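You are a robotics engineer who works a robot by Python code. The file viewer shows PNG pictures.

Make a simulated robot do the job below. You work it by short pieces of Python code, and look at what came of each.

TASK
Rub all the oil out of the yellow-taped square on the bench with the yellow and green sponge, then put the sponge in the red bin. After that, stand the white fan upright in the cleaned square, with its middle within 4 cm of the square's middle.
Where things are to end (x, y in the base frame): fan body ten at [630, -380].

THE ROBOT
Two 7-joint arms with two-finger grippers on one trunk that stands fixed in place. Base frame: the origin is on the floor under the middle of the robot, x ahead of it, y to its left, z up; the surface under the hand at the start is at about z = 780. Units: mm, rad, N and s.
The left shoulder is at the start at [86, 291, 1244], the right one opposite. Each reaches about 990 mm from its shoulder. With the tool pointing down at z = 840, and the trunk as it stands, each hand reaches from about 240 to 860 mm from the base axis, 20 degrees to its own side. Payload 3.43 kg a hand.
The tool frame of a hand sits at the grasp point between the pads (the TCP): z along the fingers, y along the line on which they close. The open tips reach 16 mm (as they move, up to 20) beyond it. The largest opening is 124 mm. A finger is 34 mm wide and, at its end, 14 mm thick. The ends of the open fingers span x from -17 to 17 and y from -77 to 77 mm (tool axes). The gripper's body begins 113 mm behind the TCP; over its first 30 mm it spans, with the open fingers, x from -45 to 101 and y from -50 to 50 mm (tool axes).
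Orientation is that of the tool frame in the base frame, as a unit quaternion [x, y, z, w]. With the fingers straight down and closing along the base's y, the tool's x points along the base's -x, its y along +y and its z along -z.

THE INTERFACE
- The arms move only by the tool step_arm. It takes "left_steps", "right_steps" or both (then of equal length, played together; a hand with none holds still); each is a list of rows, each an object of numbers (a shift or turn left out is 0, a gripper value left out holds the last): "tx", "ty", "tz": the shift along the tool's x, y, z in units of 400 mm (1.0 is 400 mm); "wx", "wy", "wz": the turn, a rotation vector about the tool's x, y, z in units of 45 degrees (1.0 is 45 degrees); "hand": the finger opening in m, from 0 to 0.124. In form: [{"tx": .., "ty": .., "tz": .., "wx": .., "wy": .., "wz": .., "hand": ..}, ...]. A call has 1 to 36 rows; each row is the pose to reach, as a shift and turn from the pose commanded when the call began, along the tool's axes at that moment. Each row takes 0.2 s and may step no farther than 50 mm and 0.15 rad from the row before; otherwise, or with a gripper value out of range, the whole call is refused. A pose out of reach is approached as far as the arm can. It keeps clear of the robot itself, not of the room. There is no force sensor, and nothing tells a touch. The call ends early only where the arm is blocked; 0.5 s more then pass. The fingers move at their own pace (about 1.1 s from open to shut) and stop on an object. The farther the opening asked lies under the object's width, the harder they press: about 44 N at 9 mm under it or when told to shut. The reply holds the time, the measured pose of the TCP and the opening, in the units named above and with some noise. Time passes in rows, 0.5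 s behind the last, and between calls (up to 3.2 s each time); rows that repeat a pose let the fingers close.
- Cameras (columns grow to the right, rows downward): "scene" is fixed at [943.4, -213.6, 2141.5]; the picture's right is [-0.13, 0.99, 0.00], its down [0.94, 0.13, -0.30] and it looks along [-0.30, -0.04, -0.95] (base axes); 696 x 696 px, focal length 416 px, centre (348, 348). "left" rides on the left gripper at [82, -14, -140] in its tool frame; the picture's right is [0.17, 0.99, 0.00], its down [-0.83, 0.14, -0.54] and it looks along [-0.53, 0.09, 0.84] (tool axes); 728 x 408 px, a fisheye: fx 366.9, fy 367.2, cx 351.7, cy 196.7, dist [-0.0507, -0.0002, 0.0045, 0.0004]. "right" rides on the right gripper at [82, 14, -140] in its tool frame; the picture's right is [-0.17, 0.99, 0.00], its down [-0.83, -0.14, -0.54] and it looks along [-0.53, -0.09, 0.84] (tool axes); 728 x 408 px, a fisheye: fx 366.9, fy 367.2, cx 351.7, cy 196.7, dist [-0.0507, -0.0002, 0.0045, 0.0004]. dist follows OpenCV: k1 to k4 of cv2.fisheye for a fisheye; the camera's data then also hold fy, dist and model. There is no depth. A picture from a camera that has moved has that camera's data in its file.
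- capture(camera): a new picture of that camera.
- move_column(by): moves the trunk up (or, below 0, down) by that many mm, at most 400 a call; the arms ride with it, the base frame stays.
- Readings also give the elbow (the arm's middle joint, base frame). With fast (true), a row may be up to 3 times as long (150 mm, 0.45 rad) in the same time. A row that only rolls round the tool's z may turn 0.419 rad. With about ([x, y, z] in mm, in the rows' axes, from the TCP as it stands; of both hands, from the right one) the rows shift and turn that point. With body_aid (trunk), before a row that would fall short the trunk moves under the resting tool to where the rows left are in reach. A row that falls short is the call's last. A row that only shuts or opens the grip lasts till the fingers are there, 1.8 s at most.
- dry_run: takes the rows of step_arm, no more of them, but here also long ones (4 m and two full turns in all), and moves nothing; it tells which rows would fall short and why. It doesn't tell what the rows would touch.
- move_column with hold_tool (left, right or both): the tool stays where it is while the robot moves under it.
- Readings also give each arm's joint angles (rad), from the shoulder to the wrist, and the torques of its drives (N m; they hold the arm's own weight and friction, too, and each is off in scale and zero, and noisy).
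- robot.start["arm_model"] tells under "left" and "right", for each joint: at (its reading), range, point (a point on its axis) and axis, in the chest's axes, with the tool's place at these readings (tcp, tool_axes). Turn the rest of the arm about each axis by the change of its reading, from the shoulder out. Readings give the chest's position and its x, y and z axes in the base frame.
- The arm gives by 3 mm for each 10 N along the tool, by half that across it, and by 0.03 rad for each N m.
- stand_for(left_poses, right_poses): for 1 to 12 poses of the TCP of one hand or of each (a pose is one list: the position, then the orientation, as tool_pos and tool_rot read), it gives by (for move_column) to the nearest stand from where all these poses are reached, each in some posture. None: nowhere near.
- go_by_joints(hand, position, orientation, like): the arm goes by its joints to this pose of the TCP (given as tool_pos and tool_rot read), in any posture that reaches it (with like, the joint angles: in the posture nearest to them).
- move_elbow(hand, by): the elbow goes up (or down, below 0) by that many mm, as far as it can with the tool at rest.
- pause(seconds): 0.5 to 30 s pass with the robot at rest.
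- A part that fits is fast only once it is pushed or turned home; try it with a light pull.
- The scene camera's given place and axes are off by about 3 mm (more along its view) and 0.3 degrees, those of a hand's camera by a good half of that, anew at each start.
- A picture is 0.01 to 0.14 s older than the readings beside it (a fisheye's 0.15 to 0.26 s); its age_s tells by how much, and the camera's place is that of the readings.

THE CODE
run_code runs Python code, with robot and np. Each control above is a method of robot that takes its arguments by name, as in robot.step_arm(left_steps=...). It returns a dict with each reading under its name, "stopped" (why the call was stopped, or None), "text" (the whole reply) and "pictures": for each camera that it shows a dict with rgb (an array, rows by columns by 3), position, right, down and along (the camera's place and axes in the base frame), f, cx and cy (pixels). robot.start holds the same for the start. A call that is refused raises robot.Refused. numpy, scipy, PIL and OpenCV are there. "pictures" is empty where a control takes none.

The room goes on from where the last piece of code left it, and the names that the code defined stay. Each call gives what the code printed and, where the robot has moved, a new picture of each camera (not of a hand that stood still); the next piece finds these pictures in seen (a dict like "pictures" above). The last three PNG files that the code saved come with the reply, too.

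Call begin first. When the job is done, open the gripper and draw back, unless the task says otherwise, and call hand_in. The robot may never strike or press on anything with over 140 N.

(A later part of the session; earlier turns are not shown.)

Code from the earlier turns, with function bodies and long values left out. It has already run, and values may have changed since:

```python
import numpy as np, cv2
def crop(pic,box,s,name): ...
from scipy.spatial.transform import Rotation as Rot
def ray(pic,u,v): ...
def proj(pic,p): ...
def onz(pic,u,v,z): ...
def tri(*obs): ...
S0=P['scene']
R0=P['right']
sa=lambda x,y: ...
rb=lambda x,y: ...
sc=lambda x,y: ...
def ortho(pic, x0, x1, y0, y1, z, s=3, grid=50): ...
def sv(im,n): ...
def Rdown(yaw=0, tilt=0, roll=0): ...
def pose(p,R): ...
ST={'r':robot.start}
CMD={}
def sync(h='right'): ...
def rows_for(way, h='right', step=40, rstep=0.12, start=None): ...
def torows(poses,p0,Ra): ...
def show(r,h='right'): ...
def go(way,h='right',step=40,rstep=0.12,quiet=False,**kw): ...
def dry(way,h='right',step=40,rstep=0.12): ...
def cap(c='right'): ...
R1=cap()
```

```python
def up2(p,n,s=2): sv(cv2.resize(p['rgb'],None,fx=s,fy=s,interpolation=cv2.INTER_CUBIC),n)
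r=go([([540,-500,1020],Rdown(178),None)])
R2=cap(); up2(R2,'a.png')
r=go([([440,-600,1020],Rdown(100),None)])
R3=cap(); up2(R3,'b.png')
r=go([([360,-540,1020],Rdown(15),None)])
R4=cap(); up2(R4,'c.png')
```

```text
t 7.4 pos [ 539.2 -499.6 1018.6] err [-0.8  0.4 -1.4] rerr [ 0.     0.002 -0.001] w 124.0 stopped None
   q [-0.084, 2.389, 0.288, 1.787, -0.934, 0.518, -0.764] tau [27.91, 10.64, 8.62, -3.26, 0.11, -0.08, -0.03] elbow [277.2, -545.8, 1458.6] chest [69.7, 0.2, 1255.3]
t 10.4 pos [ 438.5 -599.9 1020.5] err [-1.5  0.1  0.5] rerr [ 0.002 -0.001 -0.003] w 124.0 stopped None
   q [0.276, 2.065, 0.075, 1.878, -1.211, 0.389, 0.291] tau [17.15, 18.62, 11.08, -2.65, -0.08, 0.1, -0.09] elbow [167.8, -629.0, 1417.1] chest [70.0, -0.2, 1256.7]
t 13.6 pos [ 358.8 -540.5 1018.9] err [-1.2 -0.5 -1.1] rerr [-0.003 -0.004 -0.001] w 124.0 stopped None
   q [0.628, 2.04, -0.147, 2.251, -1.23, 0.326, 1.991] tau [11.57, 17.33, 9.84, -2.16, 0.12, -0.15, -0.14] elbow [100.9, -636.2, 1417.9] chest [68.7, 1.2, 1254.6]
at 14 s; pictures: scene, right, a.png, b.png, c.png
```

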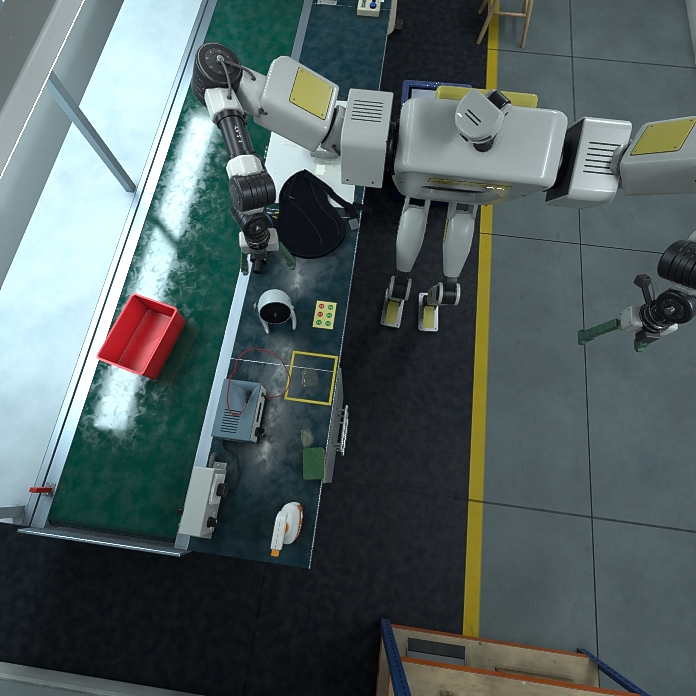

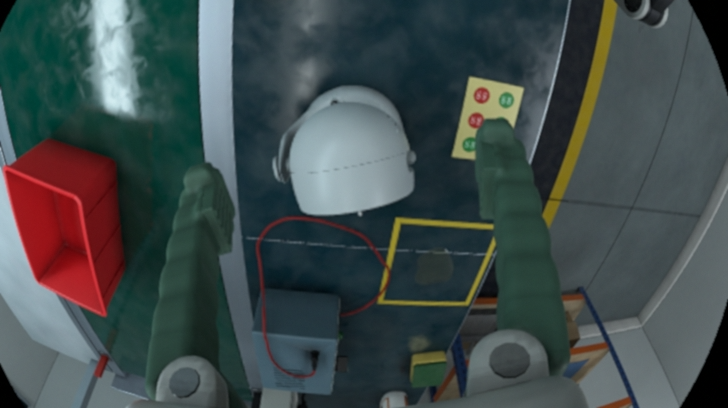

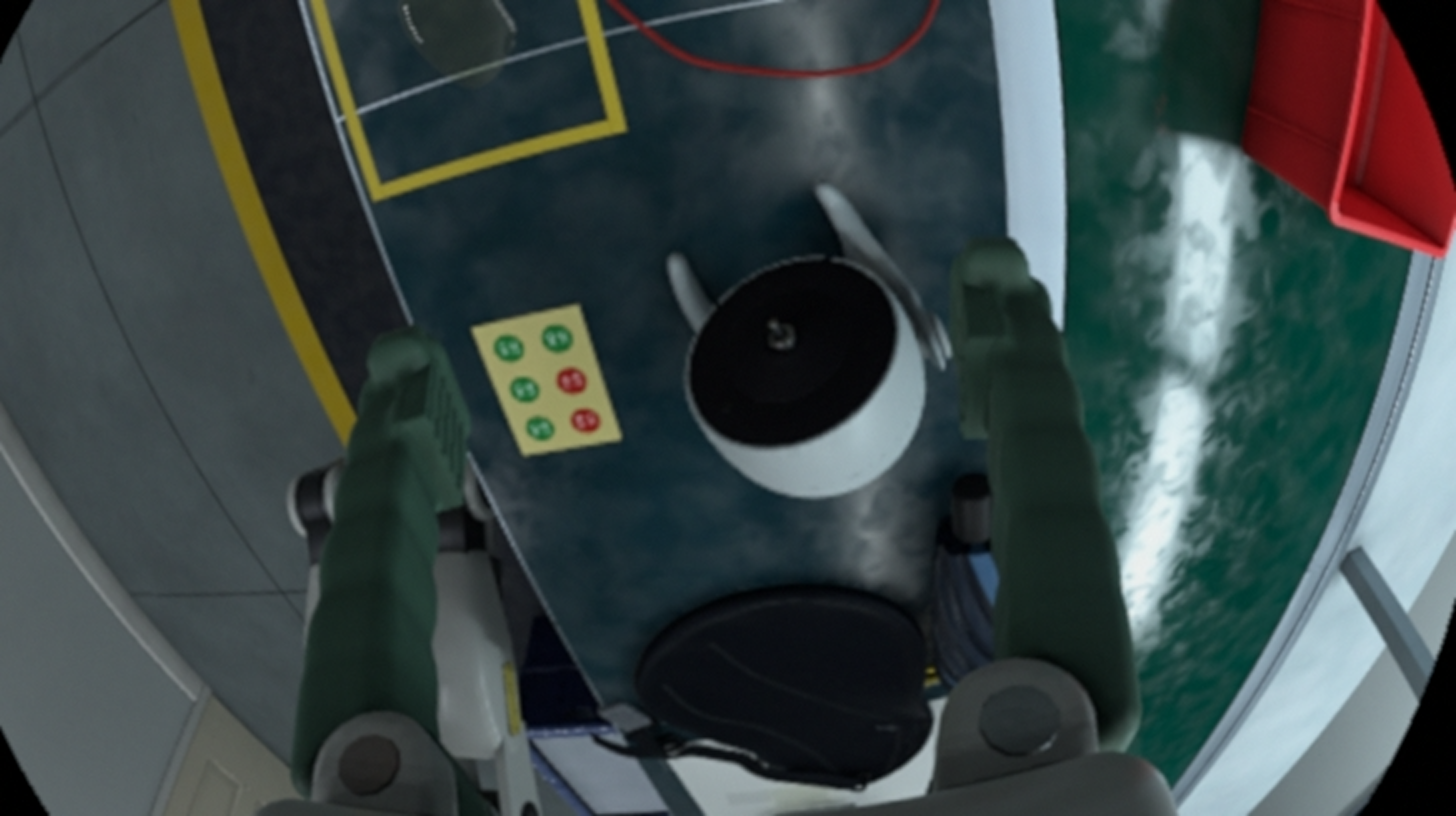

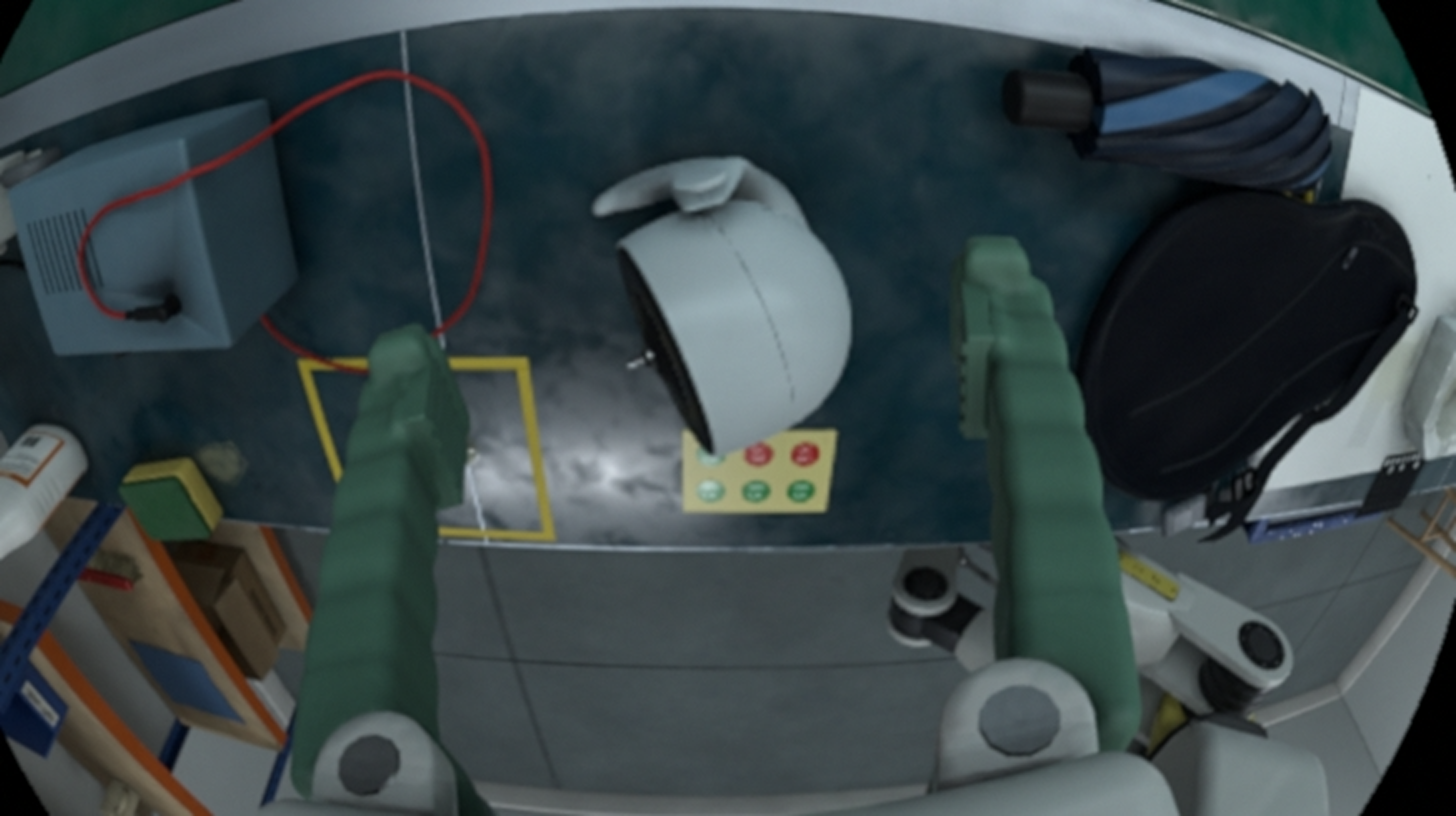

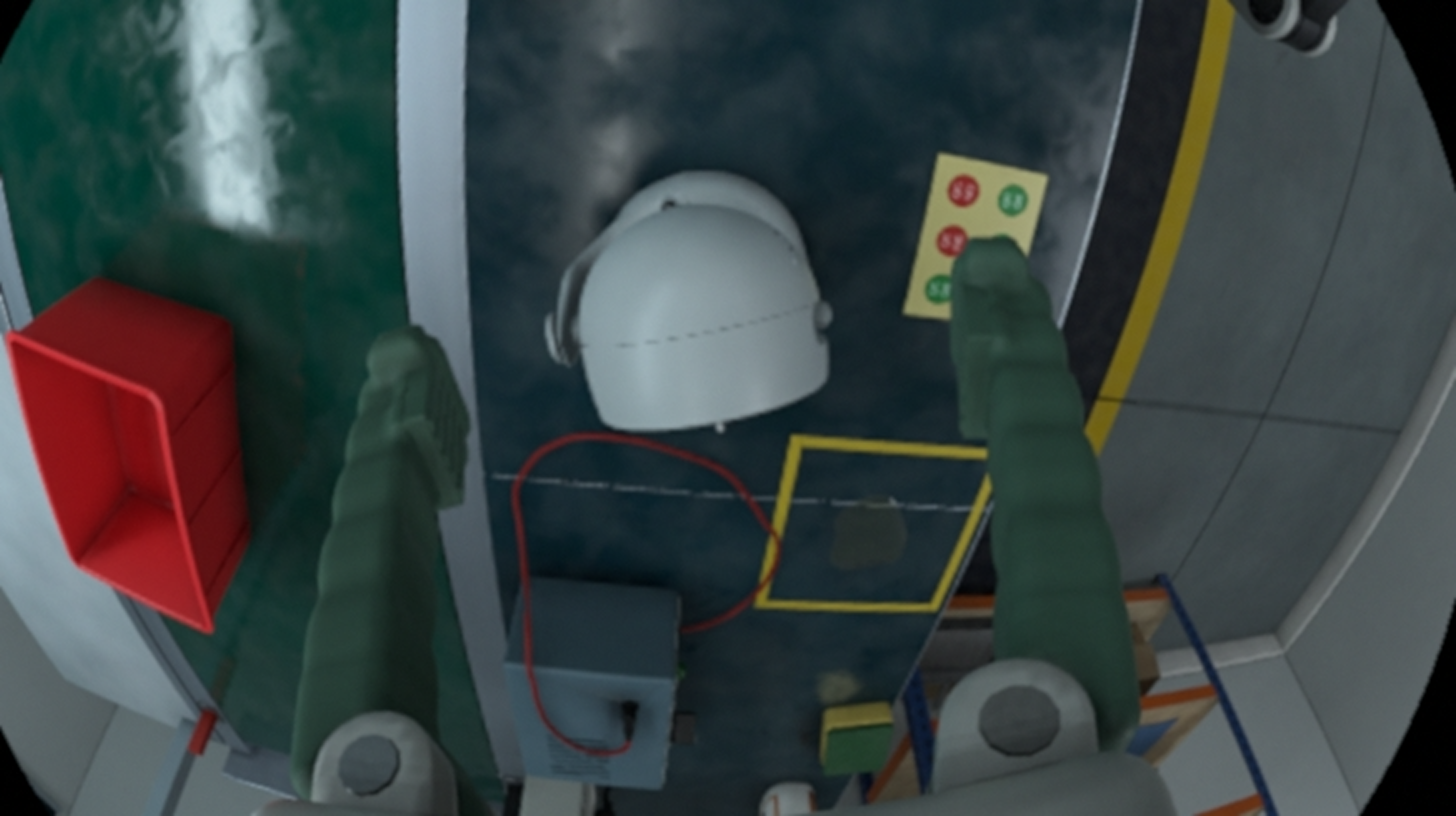

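```python
h2=lambda P_,x,y:(P_,x/2-.25,y/2-.25)
print('sq1',tri(h2(R2,627,131),h2(R3,528,358),h2(R4,791,435)))
print('sq2',tri(h2(R2,376,202),h2(R3,555,540),h2(R1,445,52)))
print('card1',tri(h2(R2,579,304),h2(R3,682,431),h2(R4,903,314),h2(R1,603,126)))
print('card3',tri(h2(R2,623,439),h2(R3,837,430),h2(R4,939,153),h2(R1,637,244)))
print('card4',tri(h2(R2,524,456),h2(R3,827,512),h2(R4,1047,175),h2(R1,553,264)))
print('toggle',tri(h2(R2,773,324),h2(R3,630,366),h2(R4,720,429),h2(R1,750,92)))
print('foot-',tri(h2(R2,822,187),h2(R3,596,210),h2(R1,792,30)))
print('foot+',tri(h2(R2,675,255),h2(R1,677,83),sa(417,357)))
print('knob',tri(h2(R2,942,345),h2(R3,705,182),h2(R4,552,335)))
print('bag zip',tri(h2(R1,882,572),h2(R2,886,728),h2(R3,1350,259)))
print('bag tip',tri(h2(R1,860,648),h2(R2,858,786),h2(R3,1412,312)))
print('bag line',tri(h2(R1,714,461),h2(R2,712,645),h2(R3,1133,414)))
r=go([([560,-400,1000],Rdown(0),None),([600,-385,900],Rdown(0),None)])
R5=cap(); up2(R5,'a.png')
r=go([([740,-340,920],Rdown(5,15),None)])
R6=cap(); up2(R6,'b.png')
```

```text
sq1 (array([ 547.2, -461.9,  773.6]), [1.8, 1.4, 2.4])
sq2 (array([ 545.1, -300.2,  768.3]), [2.1, 3.1, 4.7])
card1 (array([ 451.3, -407.5,  773.9]), [2.3, 0.5, 2.8, 4.0])
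card3 (array([ 350. , -408. ,  772.6]), [2.6, 0.5, 1.6, 3.5])
card4 (array([ 349.3, -336.9,  773.3]), [2.9, 0.8, 2.5, 4.1])
toggle (array([ 470.6, -517.7,  879.1]), [2.5, 0.5, 3.1, 3.3])
foot- (array([ 496. , -557.5,  777.6]), [1.7, 0.9, 2.5])
foot+ (array([ 468.7, -468.6,  770.2]), [1.8, 1.8, 1.4])
knob (array([ 437.8, -598.5,  863.4]), [2.9, 1.0, 3.7])
bag zip (array([ -67.6, -572.3,  777.6]), [5.5, 5.7, 4.4])
bag tip (array([-193.7, -538.9,  784. ]), [6.5, 7.0, 5.0])
bag line (array([ 122.8, -423.1,  773.7]), [3.2, 3.3, 2.3])
t 16.0 pos [ 599.  -385.   900.5] err [-1.   0.   0.5] rerr [-0.002 -0.004  0.   ] w 124.0 stopped None
   q [-0.646, 2.449, 0.817, 1.642, -1.056, 0.258, 2.477] tau [34.76, 3.67, 10.68, -1.75, 0.07, -0.04, -0.04] elbow [381.1, -519.6, 1346.5] chest [70.5, -0.6, 1258.1]
t 17.3 pos [ 740.4 -340.6  920. ] err [ 0.4 -0.6  0. ] rerr [-0.004  0.     0.003] w 124.0 stopped None
   q [-0.808, 2.566, 1.093, 1.314, -1.065, 0.105, 2.251] tau [40.89, 1.46, 10.96, -2.01, 0.64, -0.41, -0.03] elbow [417.7, -478.6, 1303.3] chest [69.0, 0.5, 1252.7]
at 17 s; pictures: scene, right, a.png, b.png
```

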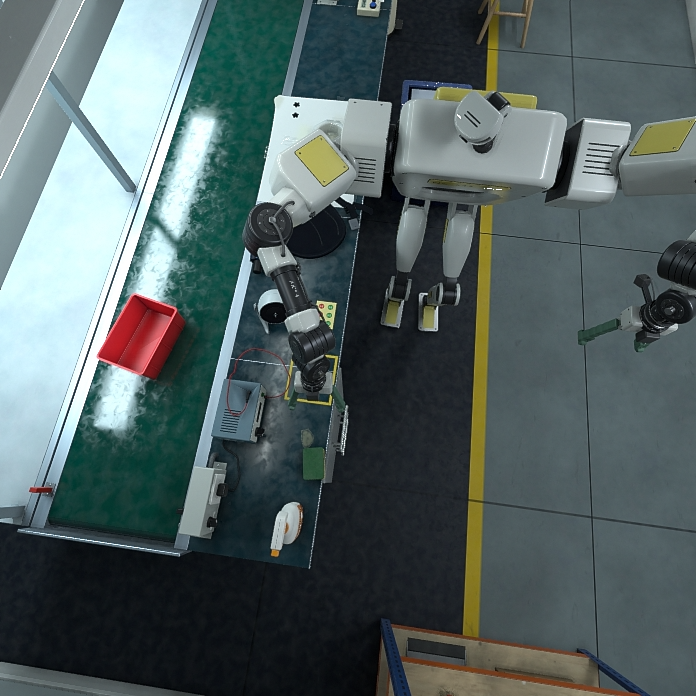

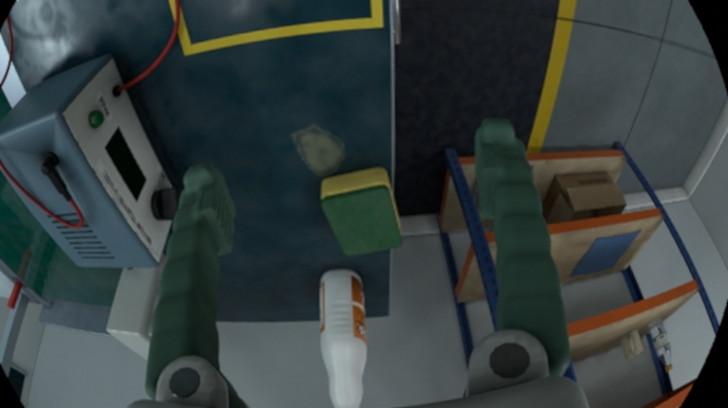

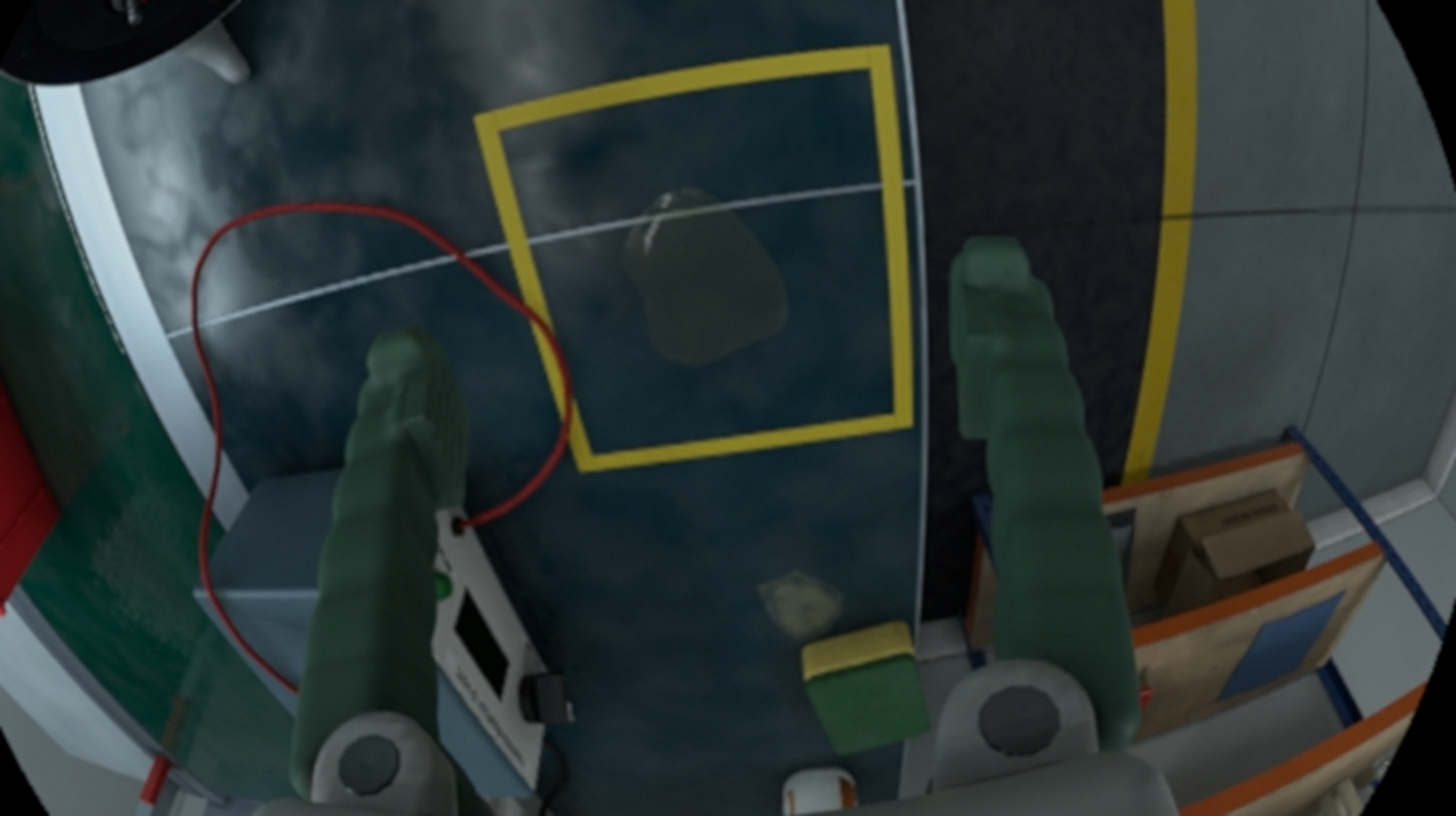

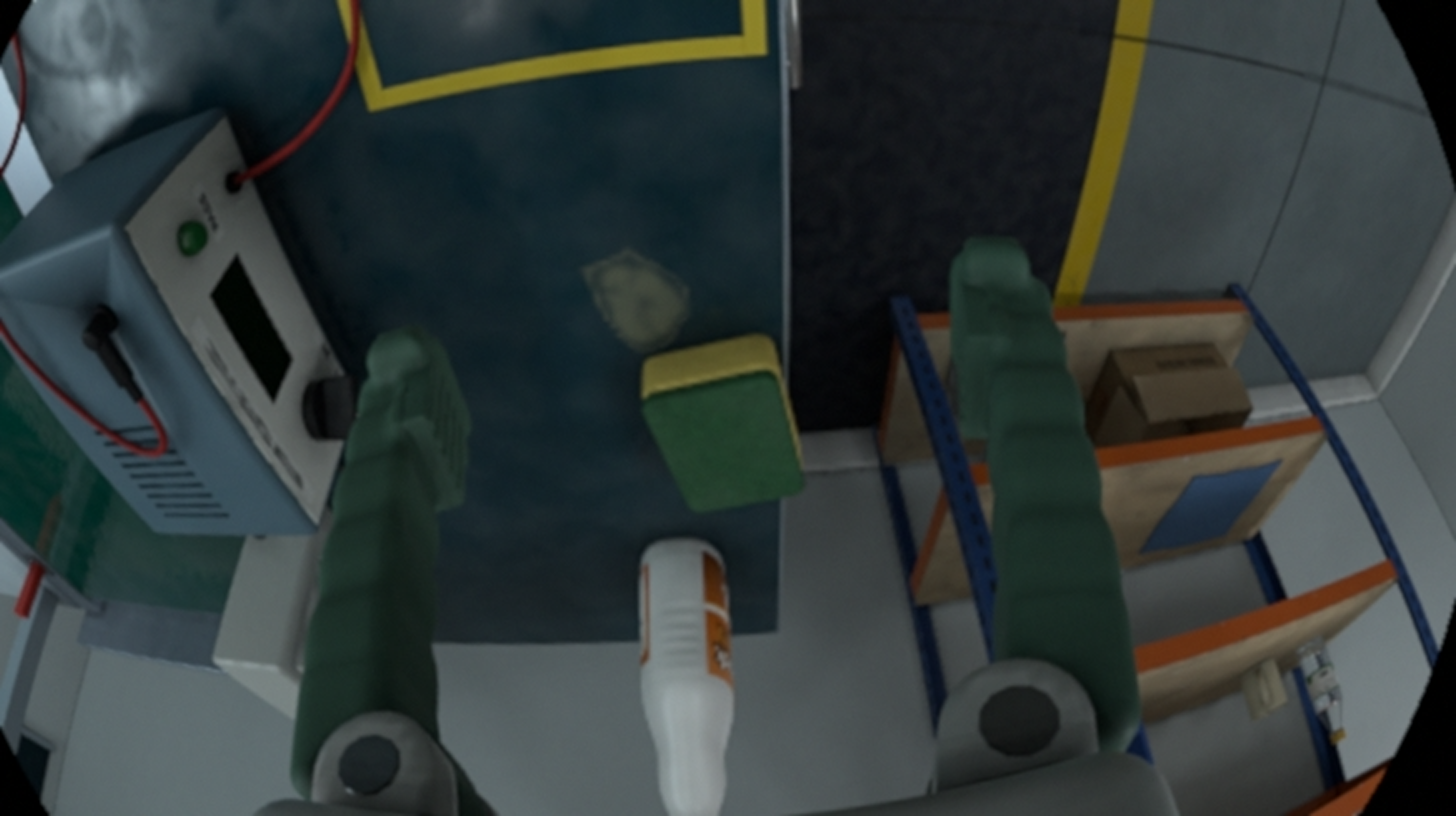

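```python
from scipy.optimize import least_squares
OBS={
'sq1':[h2(R2,627,131),h2(R3,528,358),h2(R4,791,435),rb(432,286),h2(R5,473,117),sa(414,444)],
'sq2':[h2(R2,376,202),h2(R3,555,540),h2(R1,445,52),rb(722,254),h2(R5,889,44),sa(592,465)],
'sq3':[rb(729,527),h2(R5,913,427),h2(R6,766,54),h2(R4,937,611),sa(562,662)],
'sq4':[rb(475,565),h2(R5,580,473),h2(R6,369,112),h2(R4,755,607),h2(R3,298,360),sa(377,638)],
'c1':[h2(R2,579,304),h2(R3,682,431),h2(R4,903,314),h2(R1,603,126),rb(508,97),sa(491,348)],
'c2':[h2(R2,471,327),h2(R3,684,512),h2(R1,516,149),rb(650,85),sa(572,357)],
'c3':[h2(R2,623,439),h2(R3,837,430),h2(R4,939,153),h2(R1,637,244),sa(509,242)],
'c4':[h2(R2,524,456),h2(R3,827,512),h2(R4,1047,175),h2(R1,553,264),sa(588,251)],
}
def corr(pic,x):
    M=np.stack([pic['right'],pic['down'],pic['along']],1)
    M2=M@Rot.from_rotvec(x[3:6]).as_matrix(); q=dict(pic)
    q['position']=pic['position']+M@x[:3]; q['right'],q['down'],q['along']=M2.T
    return q
pics=[R0,R1,R2,R3,R4,R5,R6]; pid={id(p):i for i,p in enumerate(pics)}
names=list(OBS)
def res(x):
    cw=x[:6];cs=x[6:12];z=x[12];pts=x[13:13+2*len(names)].reshape(-1,2);pp=x[13+2*len(names):].reshape(-1,6)
    out=[cw[:3]/1.8,cw[3:]/0.003,cs[:3]/3.5,cs[3:]/0.005,(pp[:,:3]/0.7).ravel(),(pp[:,3:]/0.002).ravel()]
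    for n,p in zip(names,pts):
        for pic,u,v in OBS[n]:
            q=corr(pic,cs) if pic is S0 else corr(pic,cw+pp[pid[id(pic)]])
            out.append((proj(q,[p[0],p[1],z])-[u,v])/0.6)
    return np.concatenate(out)
x0=np.concatenate([np.zeros(12),[772],np.concatenate([tri(*OBS[n])[0][:2] for n in names]),np.zeros(6*len(pics))])
s=least_squares(res,x0,x_scale='jac');x=s.x
cov=np.linalg.inv(s.jac.T@s.jac)
print(s.cost,len(s.fun),x[:12].round(4),'z',x[12],np.sqrt(cov[12,12]));print(dict(zip(names,x[13:29].reshape(-1,2).round(1).tolist())))
CW=x[:6].copy();CS=x[6:12].copy();ZB=x[12]
W=lambda p:corr(p,CW); SC=lambda p:corr(p,CS)
for n,a,b,c in [('sp1',(453,832),(802,682),(640,404)),('sp2',(535,829),(916,653),(778,370)),('sp3',(533,957),(932,728),(806,490)),('sp4',(453,958),(838,755),(695,514))]:
    print(n,tri((SC(S0),)+sa(*a)[1:],h2(W(R5),*b),h2(W(R6),*c)))
sv(np.hstack([ortho(W(R6),820,1000,-410,-260,ZB+32,3,25),ortho(SC(S0),820,1000,-410,-260,ZB+32,3,25),ortho(W(R5),820,1000,-410,-260,ZB+32,3,25)]),'a.png')
sv(np.hstack([ortho(W(R5),520,750,-500,-280,ZB,3,25),ortho(SC(S0),520,750,-500,-280,ZB,3,25)]),'b.png')
crop(R6,(290,140,430,280),6,'c.png')
```

```text
30.10032838983961 142 [ 2.2448e+00 -1.6842e+00 -2.3341e+00 -1.8000e-03 -1.8000e-03  4.0000e-03
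 -3.2560e-01  1.6590e-01 -1.7960e+00 -2.0000e-04 -1.3000e-03  2.2000e-03] z 772.7938049178126 2.3157729716626783
{'sq1': [546.6, -462.5], 'sq2': [546.8, -305.1], 'sq3': [719.5, -305.5], 'sq4': [719.0, -463.4], 'c1': [451.2, -408.6], 'c2': [451.4, -336.7], 'c3': [349.6, -408.5], 'c4': [349.1, -337.0]}
sp1 (array([ 868. , -371.5,  805.7]), [1.9, 3.3, 3.6])
sp2 (array([ 856.9, -307. ,  803.9]), [0.7, 1.8, 2.2])
sp3 (array([ 951.5, -292.3,  804.9]), [1.3, 3.1, 2.8])
sp4 (array([ 960.6, -354.5,  808.5]), [0.7, 2.7, 2.8])
at 17 s; pictures: a.png, b.png, c.png
```

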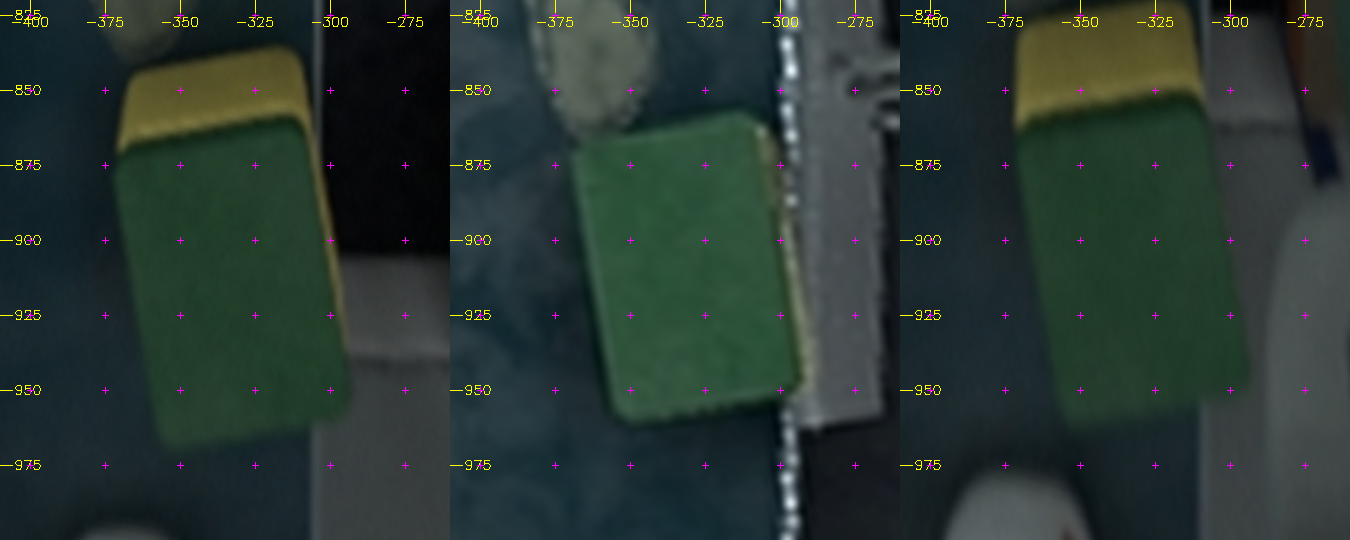

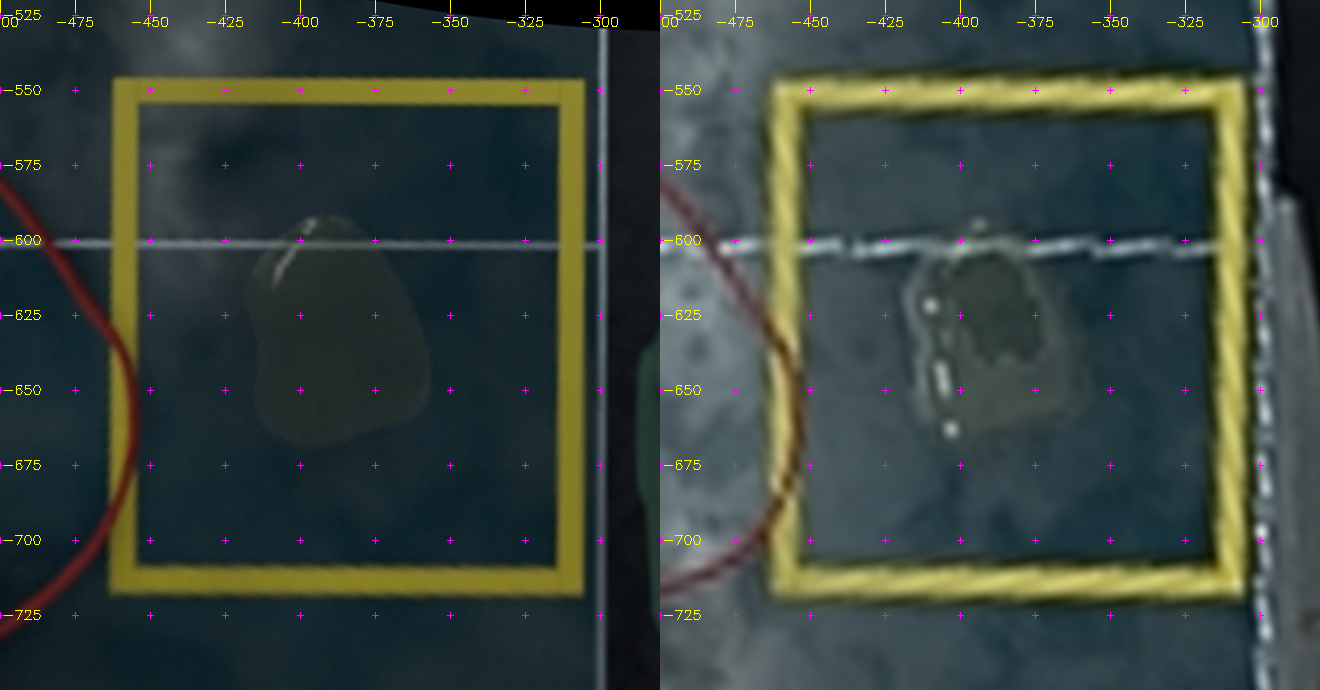

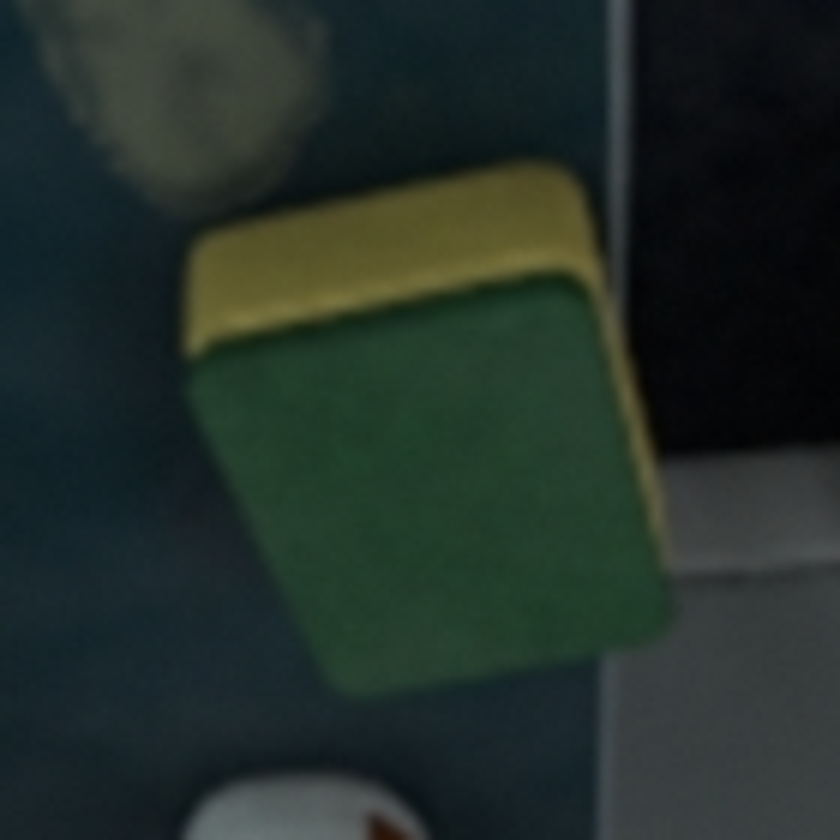

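```python
r=go([([740,-340,950],Rdown(5,20),None)])
r=robot.move_column(by=-100,hold_tool='right');ST['r']=r;print(r['text'])
r=robot.move_column(by=-100,hold_tool='right');ST['r']=r;print(r['text'])
sync('right');sync('left')
```

```text
t 18.6 pos [ 738.5 -340.2  950.8] err [-1.5 -0.2  0.8] rerr [ 0.001 -0.003  0.002] w 124.0 stopped None
   q [-0.754, 2.494, 1.11, 1.445, -1.04, 0.023, 2.3] tau [39.55, 1.99, 11.94, -1.75, 0.7, -0.34, -0.07] elbow [405.6, -498.3, 1317.4] chest [69.4, 0.9, 1252.5]
clock: 20.8
left_tool_pos: [515.9, 401.6, 1037.3]
left_tool_rot: [0.0, 1.0, 0.0, 0.0]
left_width: 123.9
left_joint angles: [0.164, 2.421, 0.572, 1.965, -1.178, 0.649, 2.538]
left_joint torques: [16.69, 6.87, 6.47, -6.0, -0.18, 0.19, 0.07]
left_elbow: [259.2, 533.1, 1410.2]
right_tool_pos: [738.2, -340.1, 950.6]
right_tool_rot: [-0.044, 0.983, 0.008, 0.176]
right_width: 124.0
right_joint angles: [-0.546, 2.464, 1.196, 1.496, -1.21, 0.087, 2.311]
right_joint torques: [36.65, 3.82, 11.96, -2.5, 0.76, -0.44, -0.02]
right_elbow: [402.2, -510.2, 1265.5]
trunk travel left (down, up): [-300.0, 291.0]
chest position: [86.0, 0.2, 1164.0]
chest axes: [[0.814, 0.0, -0.5808], [0.0, 1.0, 0.0], [0.5808, 0.0, 0.814]]
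clock: 23.0
left_tool_pos: [515.6, 399.6, 937.9]
left_tool_rot: [0.0, 1.0, 0.0, 0.001]
left_width: 123.9
left_joint angles: [0.333, 2.407, 0.531, 2.049, -1.159, 0.66, 2.576]
left_joint torques: [14.01, 7.18, 5.82, -6.3, -0.14, 0.21, 0.05]
left_elbow: [260.8, 536.1, 1314.1]
right_tool_pos: [737.1, -340.2, 951.4]
right_tool_rot: [-0.044, 0.983, 0.008, 0.176]
right_width: 124.0
right_joint angles: [-0.295, 2.464, 1.262, 1.501, -1.391, 0.202, 2.302]
right_joint torques: [34.24, 4.91, 11.27, -2.62, 0.84, -0.54, -0.09]
right_elbow: [399.0, -509.9, 1209.9]
trunk travel left (down, up): [-200.0, 391.0]
chest position: [111.2, 0.7, 1061.5]
chest axes: [[0.7604, 0.0, -0.6495], [0.0, 1.0, 0.0], [0.6495, 0.0, 0.7604]]
at 23 s; pictures: scene, right, left
```

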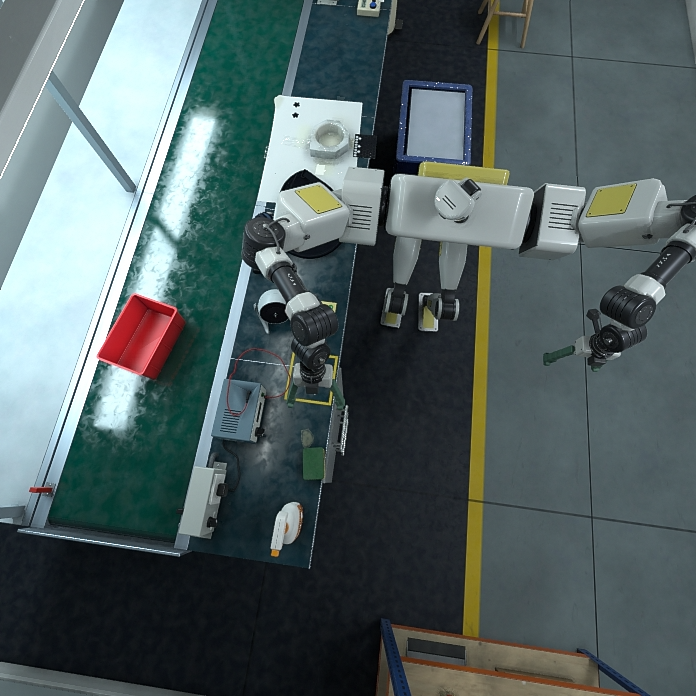

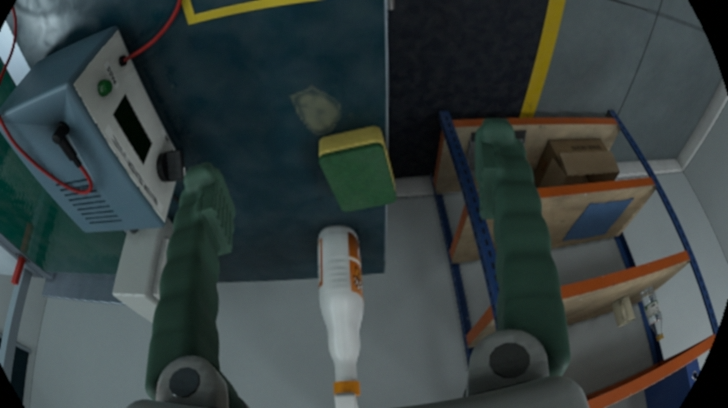

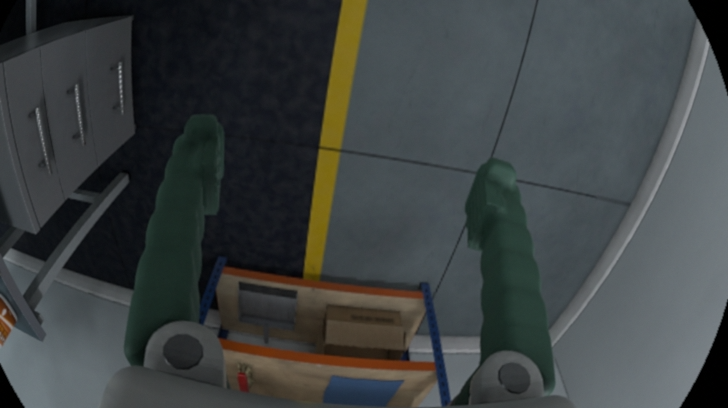

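```python
for t in (10,15,20,25,30):
    R=Rdown(9.5,t); print(t)
    dry([([880,-336,880],R,None),([905,-332,805],R,None)])
```

```text
10
right hand would fall short: row 2, 3, 4, 5, 6 (row 2: joint 2, 5 at its end (1 is at the shoulder); short by 37.0 mm and 0.052 rad; another posture of the arm reaches the last pose; with body_aid the robot looks for a place from which the rows are in reach)
15
right hand would fall short: row 2, 3, 4, 5, 6 (row 2: joint 2, 5 at its end (1 is at the shoulder); short by 28.0 mm and 0.017 rad; another posture of the arm reaches the last pose; with body_aid the robot looks for a place from which the rows are in reach)
20
right hand would fall short: row 2, 3, 4, 5, 6 (row 2: joint 2, 5 at its end (1 is at the shoulder); short by 11.0 mm and 0.0 rad; another posture of the arm reaches the last pose; with body_aid the robot looks for a place from which the rows are in reach)
25
right hand would fall short: row 3, 4, 5, 6 (row 3: joint 2, 5 at its end (1 is at the shoulder); short by 30.0 mm and 0.017 rad; another posture of the arm reaches the last pose; with body_aid the robot looks for a place from which the rows are in reach)
30
right hand would fall short: row 4, 5, 6 (row 4: joint 2 at its end (1 is at the shoulder); short by 22.0 mm and 0.017 rad; another posture of the arm reaches the last pose; with body_aid the robot looks for a place from which the rows are in reach)
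at 23 s; pictures: scene
```

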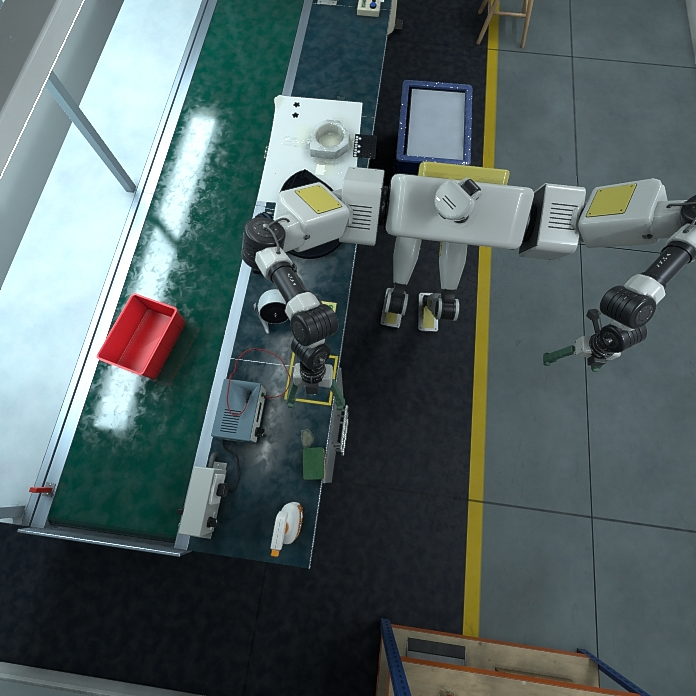

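```python
AM=robot.start['arm_model']
def chest(r=None):
    r=r or ST['r']; return np.array(r['chest position']),np.array(r['chest axes']).T
def rod(a,t):
    K=np.array([[0,-a[2],a[1]],[a[2],0,-a[0]],[-a[1],a[0],0]]); return np.eye(3)+np.sin(t)*K+(1-np.cos(t))*K@K
def fk(q,h='right',ch=None):
    m=AM[h]; c,M=ch or chest(); R=np.eye(3);t=np.zeros(3);pts=[];axs=[]
    for i in range(7):
        a=np.array(m['axis'][i]);a=a/np.linalg.norm(a);p=np.array(m['point'][i])
        pts.append(c+M@(R@p+t));axs.append(M@R@a)
        Ri=rod(a,q[i]-m['at'][i]); t=R@(p-Ri@p)+t; R=R@Ri
    return c+M@(R@np.array(m['tcp'])+t), M@R@np.array(m['tool_axes']).T, np.array(pts),np.array(axs)
p_,R_,pts,_=fk(ST['r']['right_joint angles']);print(p_,Rot.from_matrix(R_).as_quat(),pts.round())
LIM=np.array(AM['right']['range'])
def ik(p,R,q0,h='right',ch=None,w=0.5,mar=0.02):
    Rm=R.as_matrix()
    def f(q):
        a,B,_,_=fk(q,h,ch); return np.concatenate([a-p,300*Rot.from_matrix(B@Rm.T).as_rotvec(),w*(q-q0)])
    s=least_squares(f,np.clip(q0,LIM[:,0]+mar+1e-3,LIM[:,1]-mar-1e-3),bounds=(LIM[:,0]+mar,LIM[:,1]-mar),max_nfev=60)
    return s.x,np.linalg.norm(s.fun[:6])
rng=np.random.default_rng(0)
for t in (10,20,30):
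    sols=[]
    for k in range(40):
        q,e=ik(np.array([905,-332,805.]),Rdown(9.5,t),rng.uniform(LIM[:,0],LIM[:,1]))
        if e<1: sols.append(q)
    print('tilt',t)
    for q in sorted(sols,key=lambda q:q[1]): print(q.round(2),fk(q)[2][3].round(),fk(q)[2][4].round())
```

```text
[ 737.45943898 -339.31370708  951.32223811] [-0.04417857  0.98365031  0.00730676  0.17443317] [[ 126. -215. 1049.]
 [ 126. -290. 1049.]
 [ 202. -363. 1097.]
 [ 400. -508. 1212.]
 [ 615. -338. 1251.]
 [ 653. -347. 1181.]
 [ 672. -345. 1130.]]
tilt 10
[ 2.19  0.02  0.07  0.18  0.36 -1.49 -0.56] [ 512. -301. 1047.] [ 789. -308. 1041.]
[ 2.1   0.04  0.04  0.37  0.16 -1.59 -0.38] [ 510. -308. 1011.] [ 786. -322. 1032.]
[ 2.17  0.1   0.04  0.22 -0.35 -1.51  0.08] [ 510. -330. 1039.] [ 786. -359. 1037.]
tilt 20
[ 1.87  0.02  0.05  0.83  0.4  -1.65 -0.6 ] [ 492. -298.  924.] [ 756. -311. 1006.]
[ 1.84  0.04  0.13  0.87 -0.1  -1.67 -0.18] [ 488. -310.  916.] [ 750. -343. 1001.]
[ 1.84  0.04  0.14  0.87 -0.12 -1.67 -0.16] [ 489. -311.  916.] [ 750. -345. 1001.]
[ 1.85  0.05  0.16  0.85 -0.28 -1.66 -0.03] [ 489. -315.  919.] [ 750. -356. 1001.]
[ 1.86  0.05  0.17  0.84 -0.33 -1.66  0.02] [ 490. -317.  920.] [ 751. -359. 1001.]
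[ 1.91  0.09  0.19  0.74 -0.7  -1.61  0.34] [ 494. -333.  939.] [ 758. -384. 1006.]
[ 1.97  0.14  0.14  0.62 -0.91 -1.54  0.56] [ 498. -347.  962.] [ 765. -398. 1015.]
[ 2.42  0.14 -2.11  0.3  -1.15  0.52  1.74] [ 510. -317. 1086.] [ 786. -312. 1099.]
[ 2.42  0.14 -2.11  0.3  -1.15  0.52  1.74] [ 510. -317. 1086.] [ 786. -312. 1099.]
[ 2.34  0.15  2.48  0.06  1.15  0.75 -2.24] [ 505. -366. 1048.] [ 778. -397. 1079.]
[ 2.43  0.15 -2.12  0.33 -1.14  0.51  1.76] [ 509. -322. 1089.] [ 786. -313. 1099.]
[ 2.29  0.18 -0.54  0.05 -1.14 -0.87  0.91] [ 507. -344. 1081.] [ 778. -402. 1071.]
[ 2.45  0.19 -2.16  0.44 -1.09  0.52  1.84] [ 507. -336. 1098.] [ 783. -313. 1097.]
[ 2.46  0.19 -2.18  0.46 -1.07  0.53  1.86] [ 506. -338. 1100.] [ 782. -313. 1096.]
[ 2.5   0.21 -2.29  0.57 -0.97  0.57  1.99] [ 503. -348. 1112.] [ 777. -313. 1092.]
[ 2.14  0.21 -0.22  0.32 -1.15 -1.18  0.87] [ 505. -365. 1030.] [ 777. -411. 1047.]
[ 2.52  0.22 -2.33  0.6  -0.93  0.59  2.04] [ 502. -351. 1117.] [ 775. -313. 1091.]
[ 2.54  0.22 -2.4   0.65 -0.86  0.62  2.11] [ 500. -354. 1124.] [ 771. -314. 1088.]
tilt 30
[ 2.16 -0.24  1.    0.75  1.32 -0.75 -1.96] [ 506. -224. 1020.] [ 765. -304. 1078.]
[ 1.98 -0.16  0.45  0.78  1.28 -1.22 -1.64] [ 500. -242.  964.] [ 762. -280. 1044.]
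[ 1.74 -0.03  0.11  1.06  0.59 -1.58 -0.81] [ 474. -283.  880.] [ 728. -303.  989.]
[ 1.7   0.01  0.2   1.12 -0.13 -1.6  -0.2 ] [ 466. -300.  865.] [ 716. -347.  976.]
[ 1.71  0.02  0.24  1.1  -0.37 -1.6   0.01] [ 468. -307.  869.] [ 717. -364.  975.]
[ 1.74  0.05  0.26  1.04 -0.65 -1.58  0.25] [ 472. -318.  878.] [ 721. -383.  978.]
[ 1.78  0.1   0.24  0.96 -0.93 -1.53  0.53] [ 477. -336.  894.] [ 730. -402.  986.]
[ 1.84  0.18  0.11  0.85 -1.17 -1.4   0.82] [ 483. -361.  919.] [ 741. -418. 1002.]
[ 1.89  0.23 -0.03  0.79 -1.26 -1.27  0.98] [ 485. -378.  936.] [ 746. -423. 1016.]
[ 1.91  0.26 -0.12  0.77 -1.29 -1.19  1.05] [ 486. -386.  945.] [ 748. -424. 1024.]
[ 1.94  0.29 -0.22  0.76 -1.31 -1.11  1.12] [ 486. -394.  954.] [ 750. -423. 1032.]
[ 1.97  0.33 -0.35  0.75 -1.33 -1.    1.2 ] [ 486. -403.  966.] [ 752. -421. 1043.]
[ 2.03  0.37 -0.57  0.74 -1.33 -0.82  1.31] [ 486. -415.  984.] [ 753. -415. 1057.]
[ 2.47  0.47 -1.94  0.95 -0.95  0.12  1.98] [ 478. -438. 1107.] [ 740. -351. 1084.]
[ 2.27  0.48 -1.39  0.84 -1.18 -0.21  1.69] [ 483. -439. 1053.] [ 750. -375. 1086.]
at 23 s; pictures: none, as the robot has not moved
```

```python
qc=np.array(ST['r']['right_joint angles'])
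qb=np.array([2.5,0.6,-1.9,1.2,-1.0,0.2,2.0])
for nm,p,R in [('hover',[760,-360,1050],Rdown(5,30)),('hover2',[740,-360,1000],Rdown(5,20)),('pre',[870,-336,860],Rdown(9.5,20)),('pre25',[870,-336,860],Rdown(9.5,25)),('g',[905,-332,805],Rdown(9.5,20)),('lift',[900,-332,850],Rdown(9.5,20)),('sq',[630,-384,805],Rdown(0,20)),('sq',[570,-384,805],Rdown(0,20)),('bin',[570,-930,950],Rdown(-50,25)),('bin',[570,-930,830],Rdown(-50,25))]:
    q,e=ik(np.array(p,float),R,qb); print(nm,q.round(2),round(e,1),fk(q)[2][3].round(),fk(q)[2][4].round())
for p,R in [([760,-360,1080],Rdown(5,35)),([700,-500,1100],Rdown(-15,35)),([600,-600,1100],Rdown(-30,35))]:
    qa,e=ik(np.array(p,float),R,qc); qd,e2=ik(np.array(p,float),R,qb)
    print(p,qa.round(2),round(e,1),qd.round(2),round(e2,1))
    for s_ in np.linspace(0,1,7):
        a,B,pts,_=fk(qa+(qd-qa)*s_); print('  ',a.round(),pts[3].round(),pts[4].round())
```

```text
hover [ 2.95  0.7  -1.81  1.42 -1.42  0.16  2.21] 0.0 [ 377. -515. 1237.] [ 591. -364. 1327.]
hover2 [ 2.93  0.65 -1.91  1.39 -1.45  0.29  2.2 ] 0.0 [ 390. -500. 1237.] [ 616. -352. 1298.]
pre [ 2.6   0.37 -2.05  0.82 -1.16  0.36  1.94] 0.0 [ 481. -402. 1153.] [ 748. -330. 1157.]
pre25 [ 2.6   0.48 -1.96  1.01 -1.11  0.2   2.  ] 0.0 [ 467. -441. 1149.] [ 727. -345. 1150.]
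g [ 2.5   0.21 -2.29  0.57 -0.97  0.58  1.99] 0.0 [ 503. -349. 1112.] [ 777. -313. 1092.]
lift [ 2.57  0.21 -2.31  0.59 -1.02  0.62  1.98] 0.0 [ 497. -349. 1139.] [ 771. -310. 1135.]
sq [ 2.69  1.   -1.92  2.02 -1.29 -0.1   2.57] 0.0 [ 345. -597. 1132.] [ 525. -388. 1113.]
sq [ 2.73  1.09 -1.92  2.24 -1.34 -0.12  2.69] 0.0 [ 314. -618. 1128.] [ 467. -388. 1113.]
bin [ 2.92  0.97 -2.55  0.34 -1.3   0.44  1.81] 0.0 [ 329. -597. 1166.] [ 505. -800. 1234.]
bin [ 2.73  1.23 -2.1   0.67 -1.21  0.04  1.89] 0.0 [ 273. -643. 1103.] [ 483. -822. 1124.]
[760, -360, 1080] [-0.13  2.41  1.32  1.48 -1.37  0.14  2.25] 0.0 [ 2.95  0.74 -1.72  1.46 -1.44  0.09  2.22] 0.0
   [ 760. -360. 1080.] [ 360. -525. 1247.] [ 568. -368. 1342.]
   [ 667. -618. 1140.] [ 219. -604. 1254.] [ 459. -549. 1380.]
   [ 573. -746. 1061.] [ 135. -657. 1168.] [ 371. -691. 1309.]
   [ 593. -712.  941.] [ 154. -675. 1065.] [ 391. -734. 1195.]
   [ 683. -569.  907.] [ 251. -655. 1028.] [ 497. -665. 1156.]
   [ 746. -421.  967.] [ 349. -602. 1095.] [ 579. -521. 1227.]
   [ 760. -360. 1080.] [ 369. -526. 1234.] [ 570. -371. 1344.]
[700, -500, 1100] [ 0.13  2.27  1.04  1.55 -1.45  0.14  2.41] 0.0 [ 2.95  1.04 -1.69  1.6  -1.45 -0.09  2.33] 63.6
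   [ 700. -500. 1100.] [ 287. -567. 1265.] [ 516. -443. 1361.]
   [ 604. -676. 1119.] [ 175. -620. 1243.] [ 418. -580. 1368.]
   [ 540. -755. 1047.] [ 116. -658. 1166.] [ 355. -680. 1304.]
   [ 560. -734.  960.] [ 131. -675. 1086.] [ 369. -713. 1222.]
   [ 634. -647.  930.] [ 199. -670. 1052.] [ 440. -675. 1189.]
   [ 701. -551.  973.] [ 274. -645. 1089.] [ 505. -587. 1229.]
   [ 730. -504. 1067.] [ 304. -606. 1184.] [ 518. -488. 1313.]
[600, -600, 1100] [ 0.56  2.19  0.58  1.73 -1.45  0.17  2.57] 0.0 [ 2.95  1.4  -1.61  1.81 -1.45 -0.23  2.37] 122.4
   [ 600. -600. 1100.] [ 189. -594. 1278.] [ 435. -496. 1359.]
   [ 532. -699. 1093.] [ 112. -628. 1236.] [ 362. -585. 1345.]
   [ 498. -744. 1043.] [  75. -653. 1170.] [ 320. -648. 1298.]
   [ 513. -740.  991.] [  81. -669. 1107.] [ 321. -676. 1245.]
   [ 561. -702.  968.] [ 120. -676. 1070.] [ 355. -667. 1216.]
   [ 615. -654.  987.] [ 169. -673. 1071.] [ 395. -631. 1224.]
   [ 652. -619. 1042.] [ 205. -664. 1109.] [ 419. -581. 1263.]
at 23 s; pictures: none, as the robot has not moved
```

```python
r=go([([740,-360,1060],Rdown(5,33),None)])
pt=np.array([760,-360,1050.]);Rt=Rdown(5,33)
qd,e=ik(pt,Rt,qb);print(qd,e)
try:
    r=robot.go_by_joints(hand='right',position=pt.tolist(),orientation=Rt.as_quat().tolist(),like=qd.tolist());ST['r']=r;CMD['right']=(pt,Rt);print(r['text']);show(r)
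except robot.Refused as ex: print('refused',ex)
```

```text
t 24.7 pos [ 741.1 -359.4 1059. ] err [ 1.1  0.6 -1. ] rerr [0.    0.006 0.003] w 124.0 stopped None
   q [-0.019, 2.41, 1.108, 1.583, -1.257, 0.236, 2.337] tau [29.72, 7.72, 11.36, -3.43, 1.05, -0.57, -0.08] elbow [340.7, -525.9, 1267.7] chest [111.4, 0.7, 1061.3]
[ 2.94706     0.74426252 -1.79551829  1.49655085 -1.3832955   0.11602711
  2.25155934] 0.0009748998297584984
clock: 34.5
left_tool_pos: [516.4, 399.9, 937.0]
left_tool_rot: [0.0, 1.0, 0.0, 0.0]
left_width: 123.9
left_joint angles: [0.339, 2.409, 0.525, 2.047, -1.155, 0.663, 2.574]
left_joint torques: [14.95, 7.86, 5.71, -6.22, -0.27, 0.36, 0.01]
left_elbow: [257.9, 537.2, 1311.5]
right_tool_pos: [761.0, -360.4, 1049.3]
right_tool_rot: [-0.041, 0.958, 0.014, 0.285]
right_width: 124.0
right_joint angles: [2.923, 0.747, -1.745, 1.491, -1.414, 0.096, 2.246]
right_joint torques: [31.99, -5.56, 11.99, -2.5, 1.25, -0.68, -0.06]
right_elbow: [372.7, -531.2, 1225.0]
trunk travel left (down, up): [-200.0, 391.0]
chest position: [112.3, 0.1, 1059.7]
chest axes: [[0.7593, 0.0001, -0.6508], [0.0, 1.0, 0.0002], [0.6508, -0.0002, 0.7593]]
t 34.5 pos [ 761.  -360.4 1049.3] err [ 1.  -0.4 -0.7] rerr [ 0.004 -0.002 -0.001] w 124.0 stopped None
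   q [2.923, 0.747, -1.745, 1.491, -1.414, 0.096, 2.246] tau [31.99, -5.56, 11.99, -2.5, 1.25, -0.68, -0.06] elbow [372.7, -531.2, 1225.0] chest [112.3, 0.1, 1059.7]
at 35 s; pictures: scene, right
```

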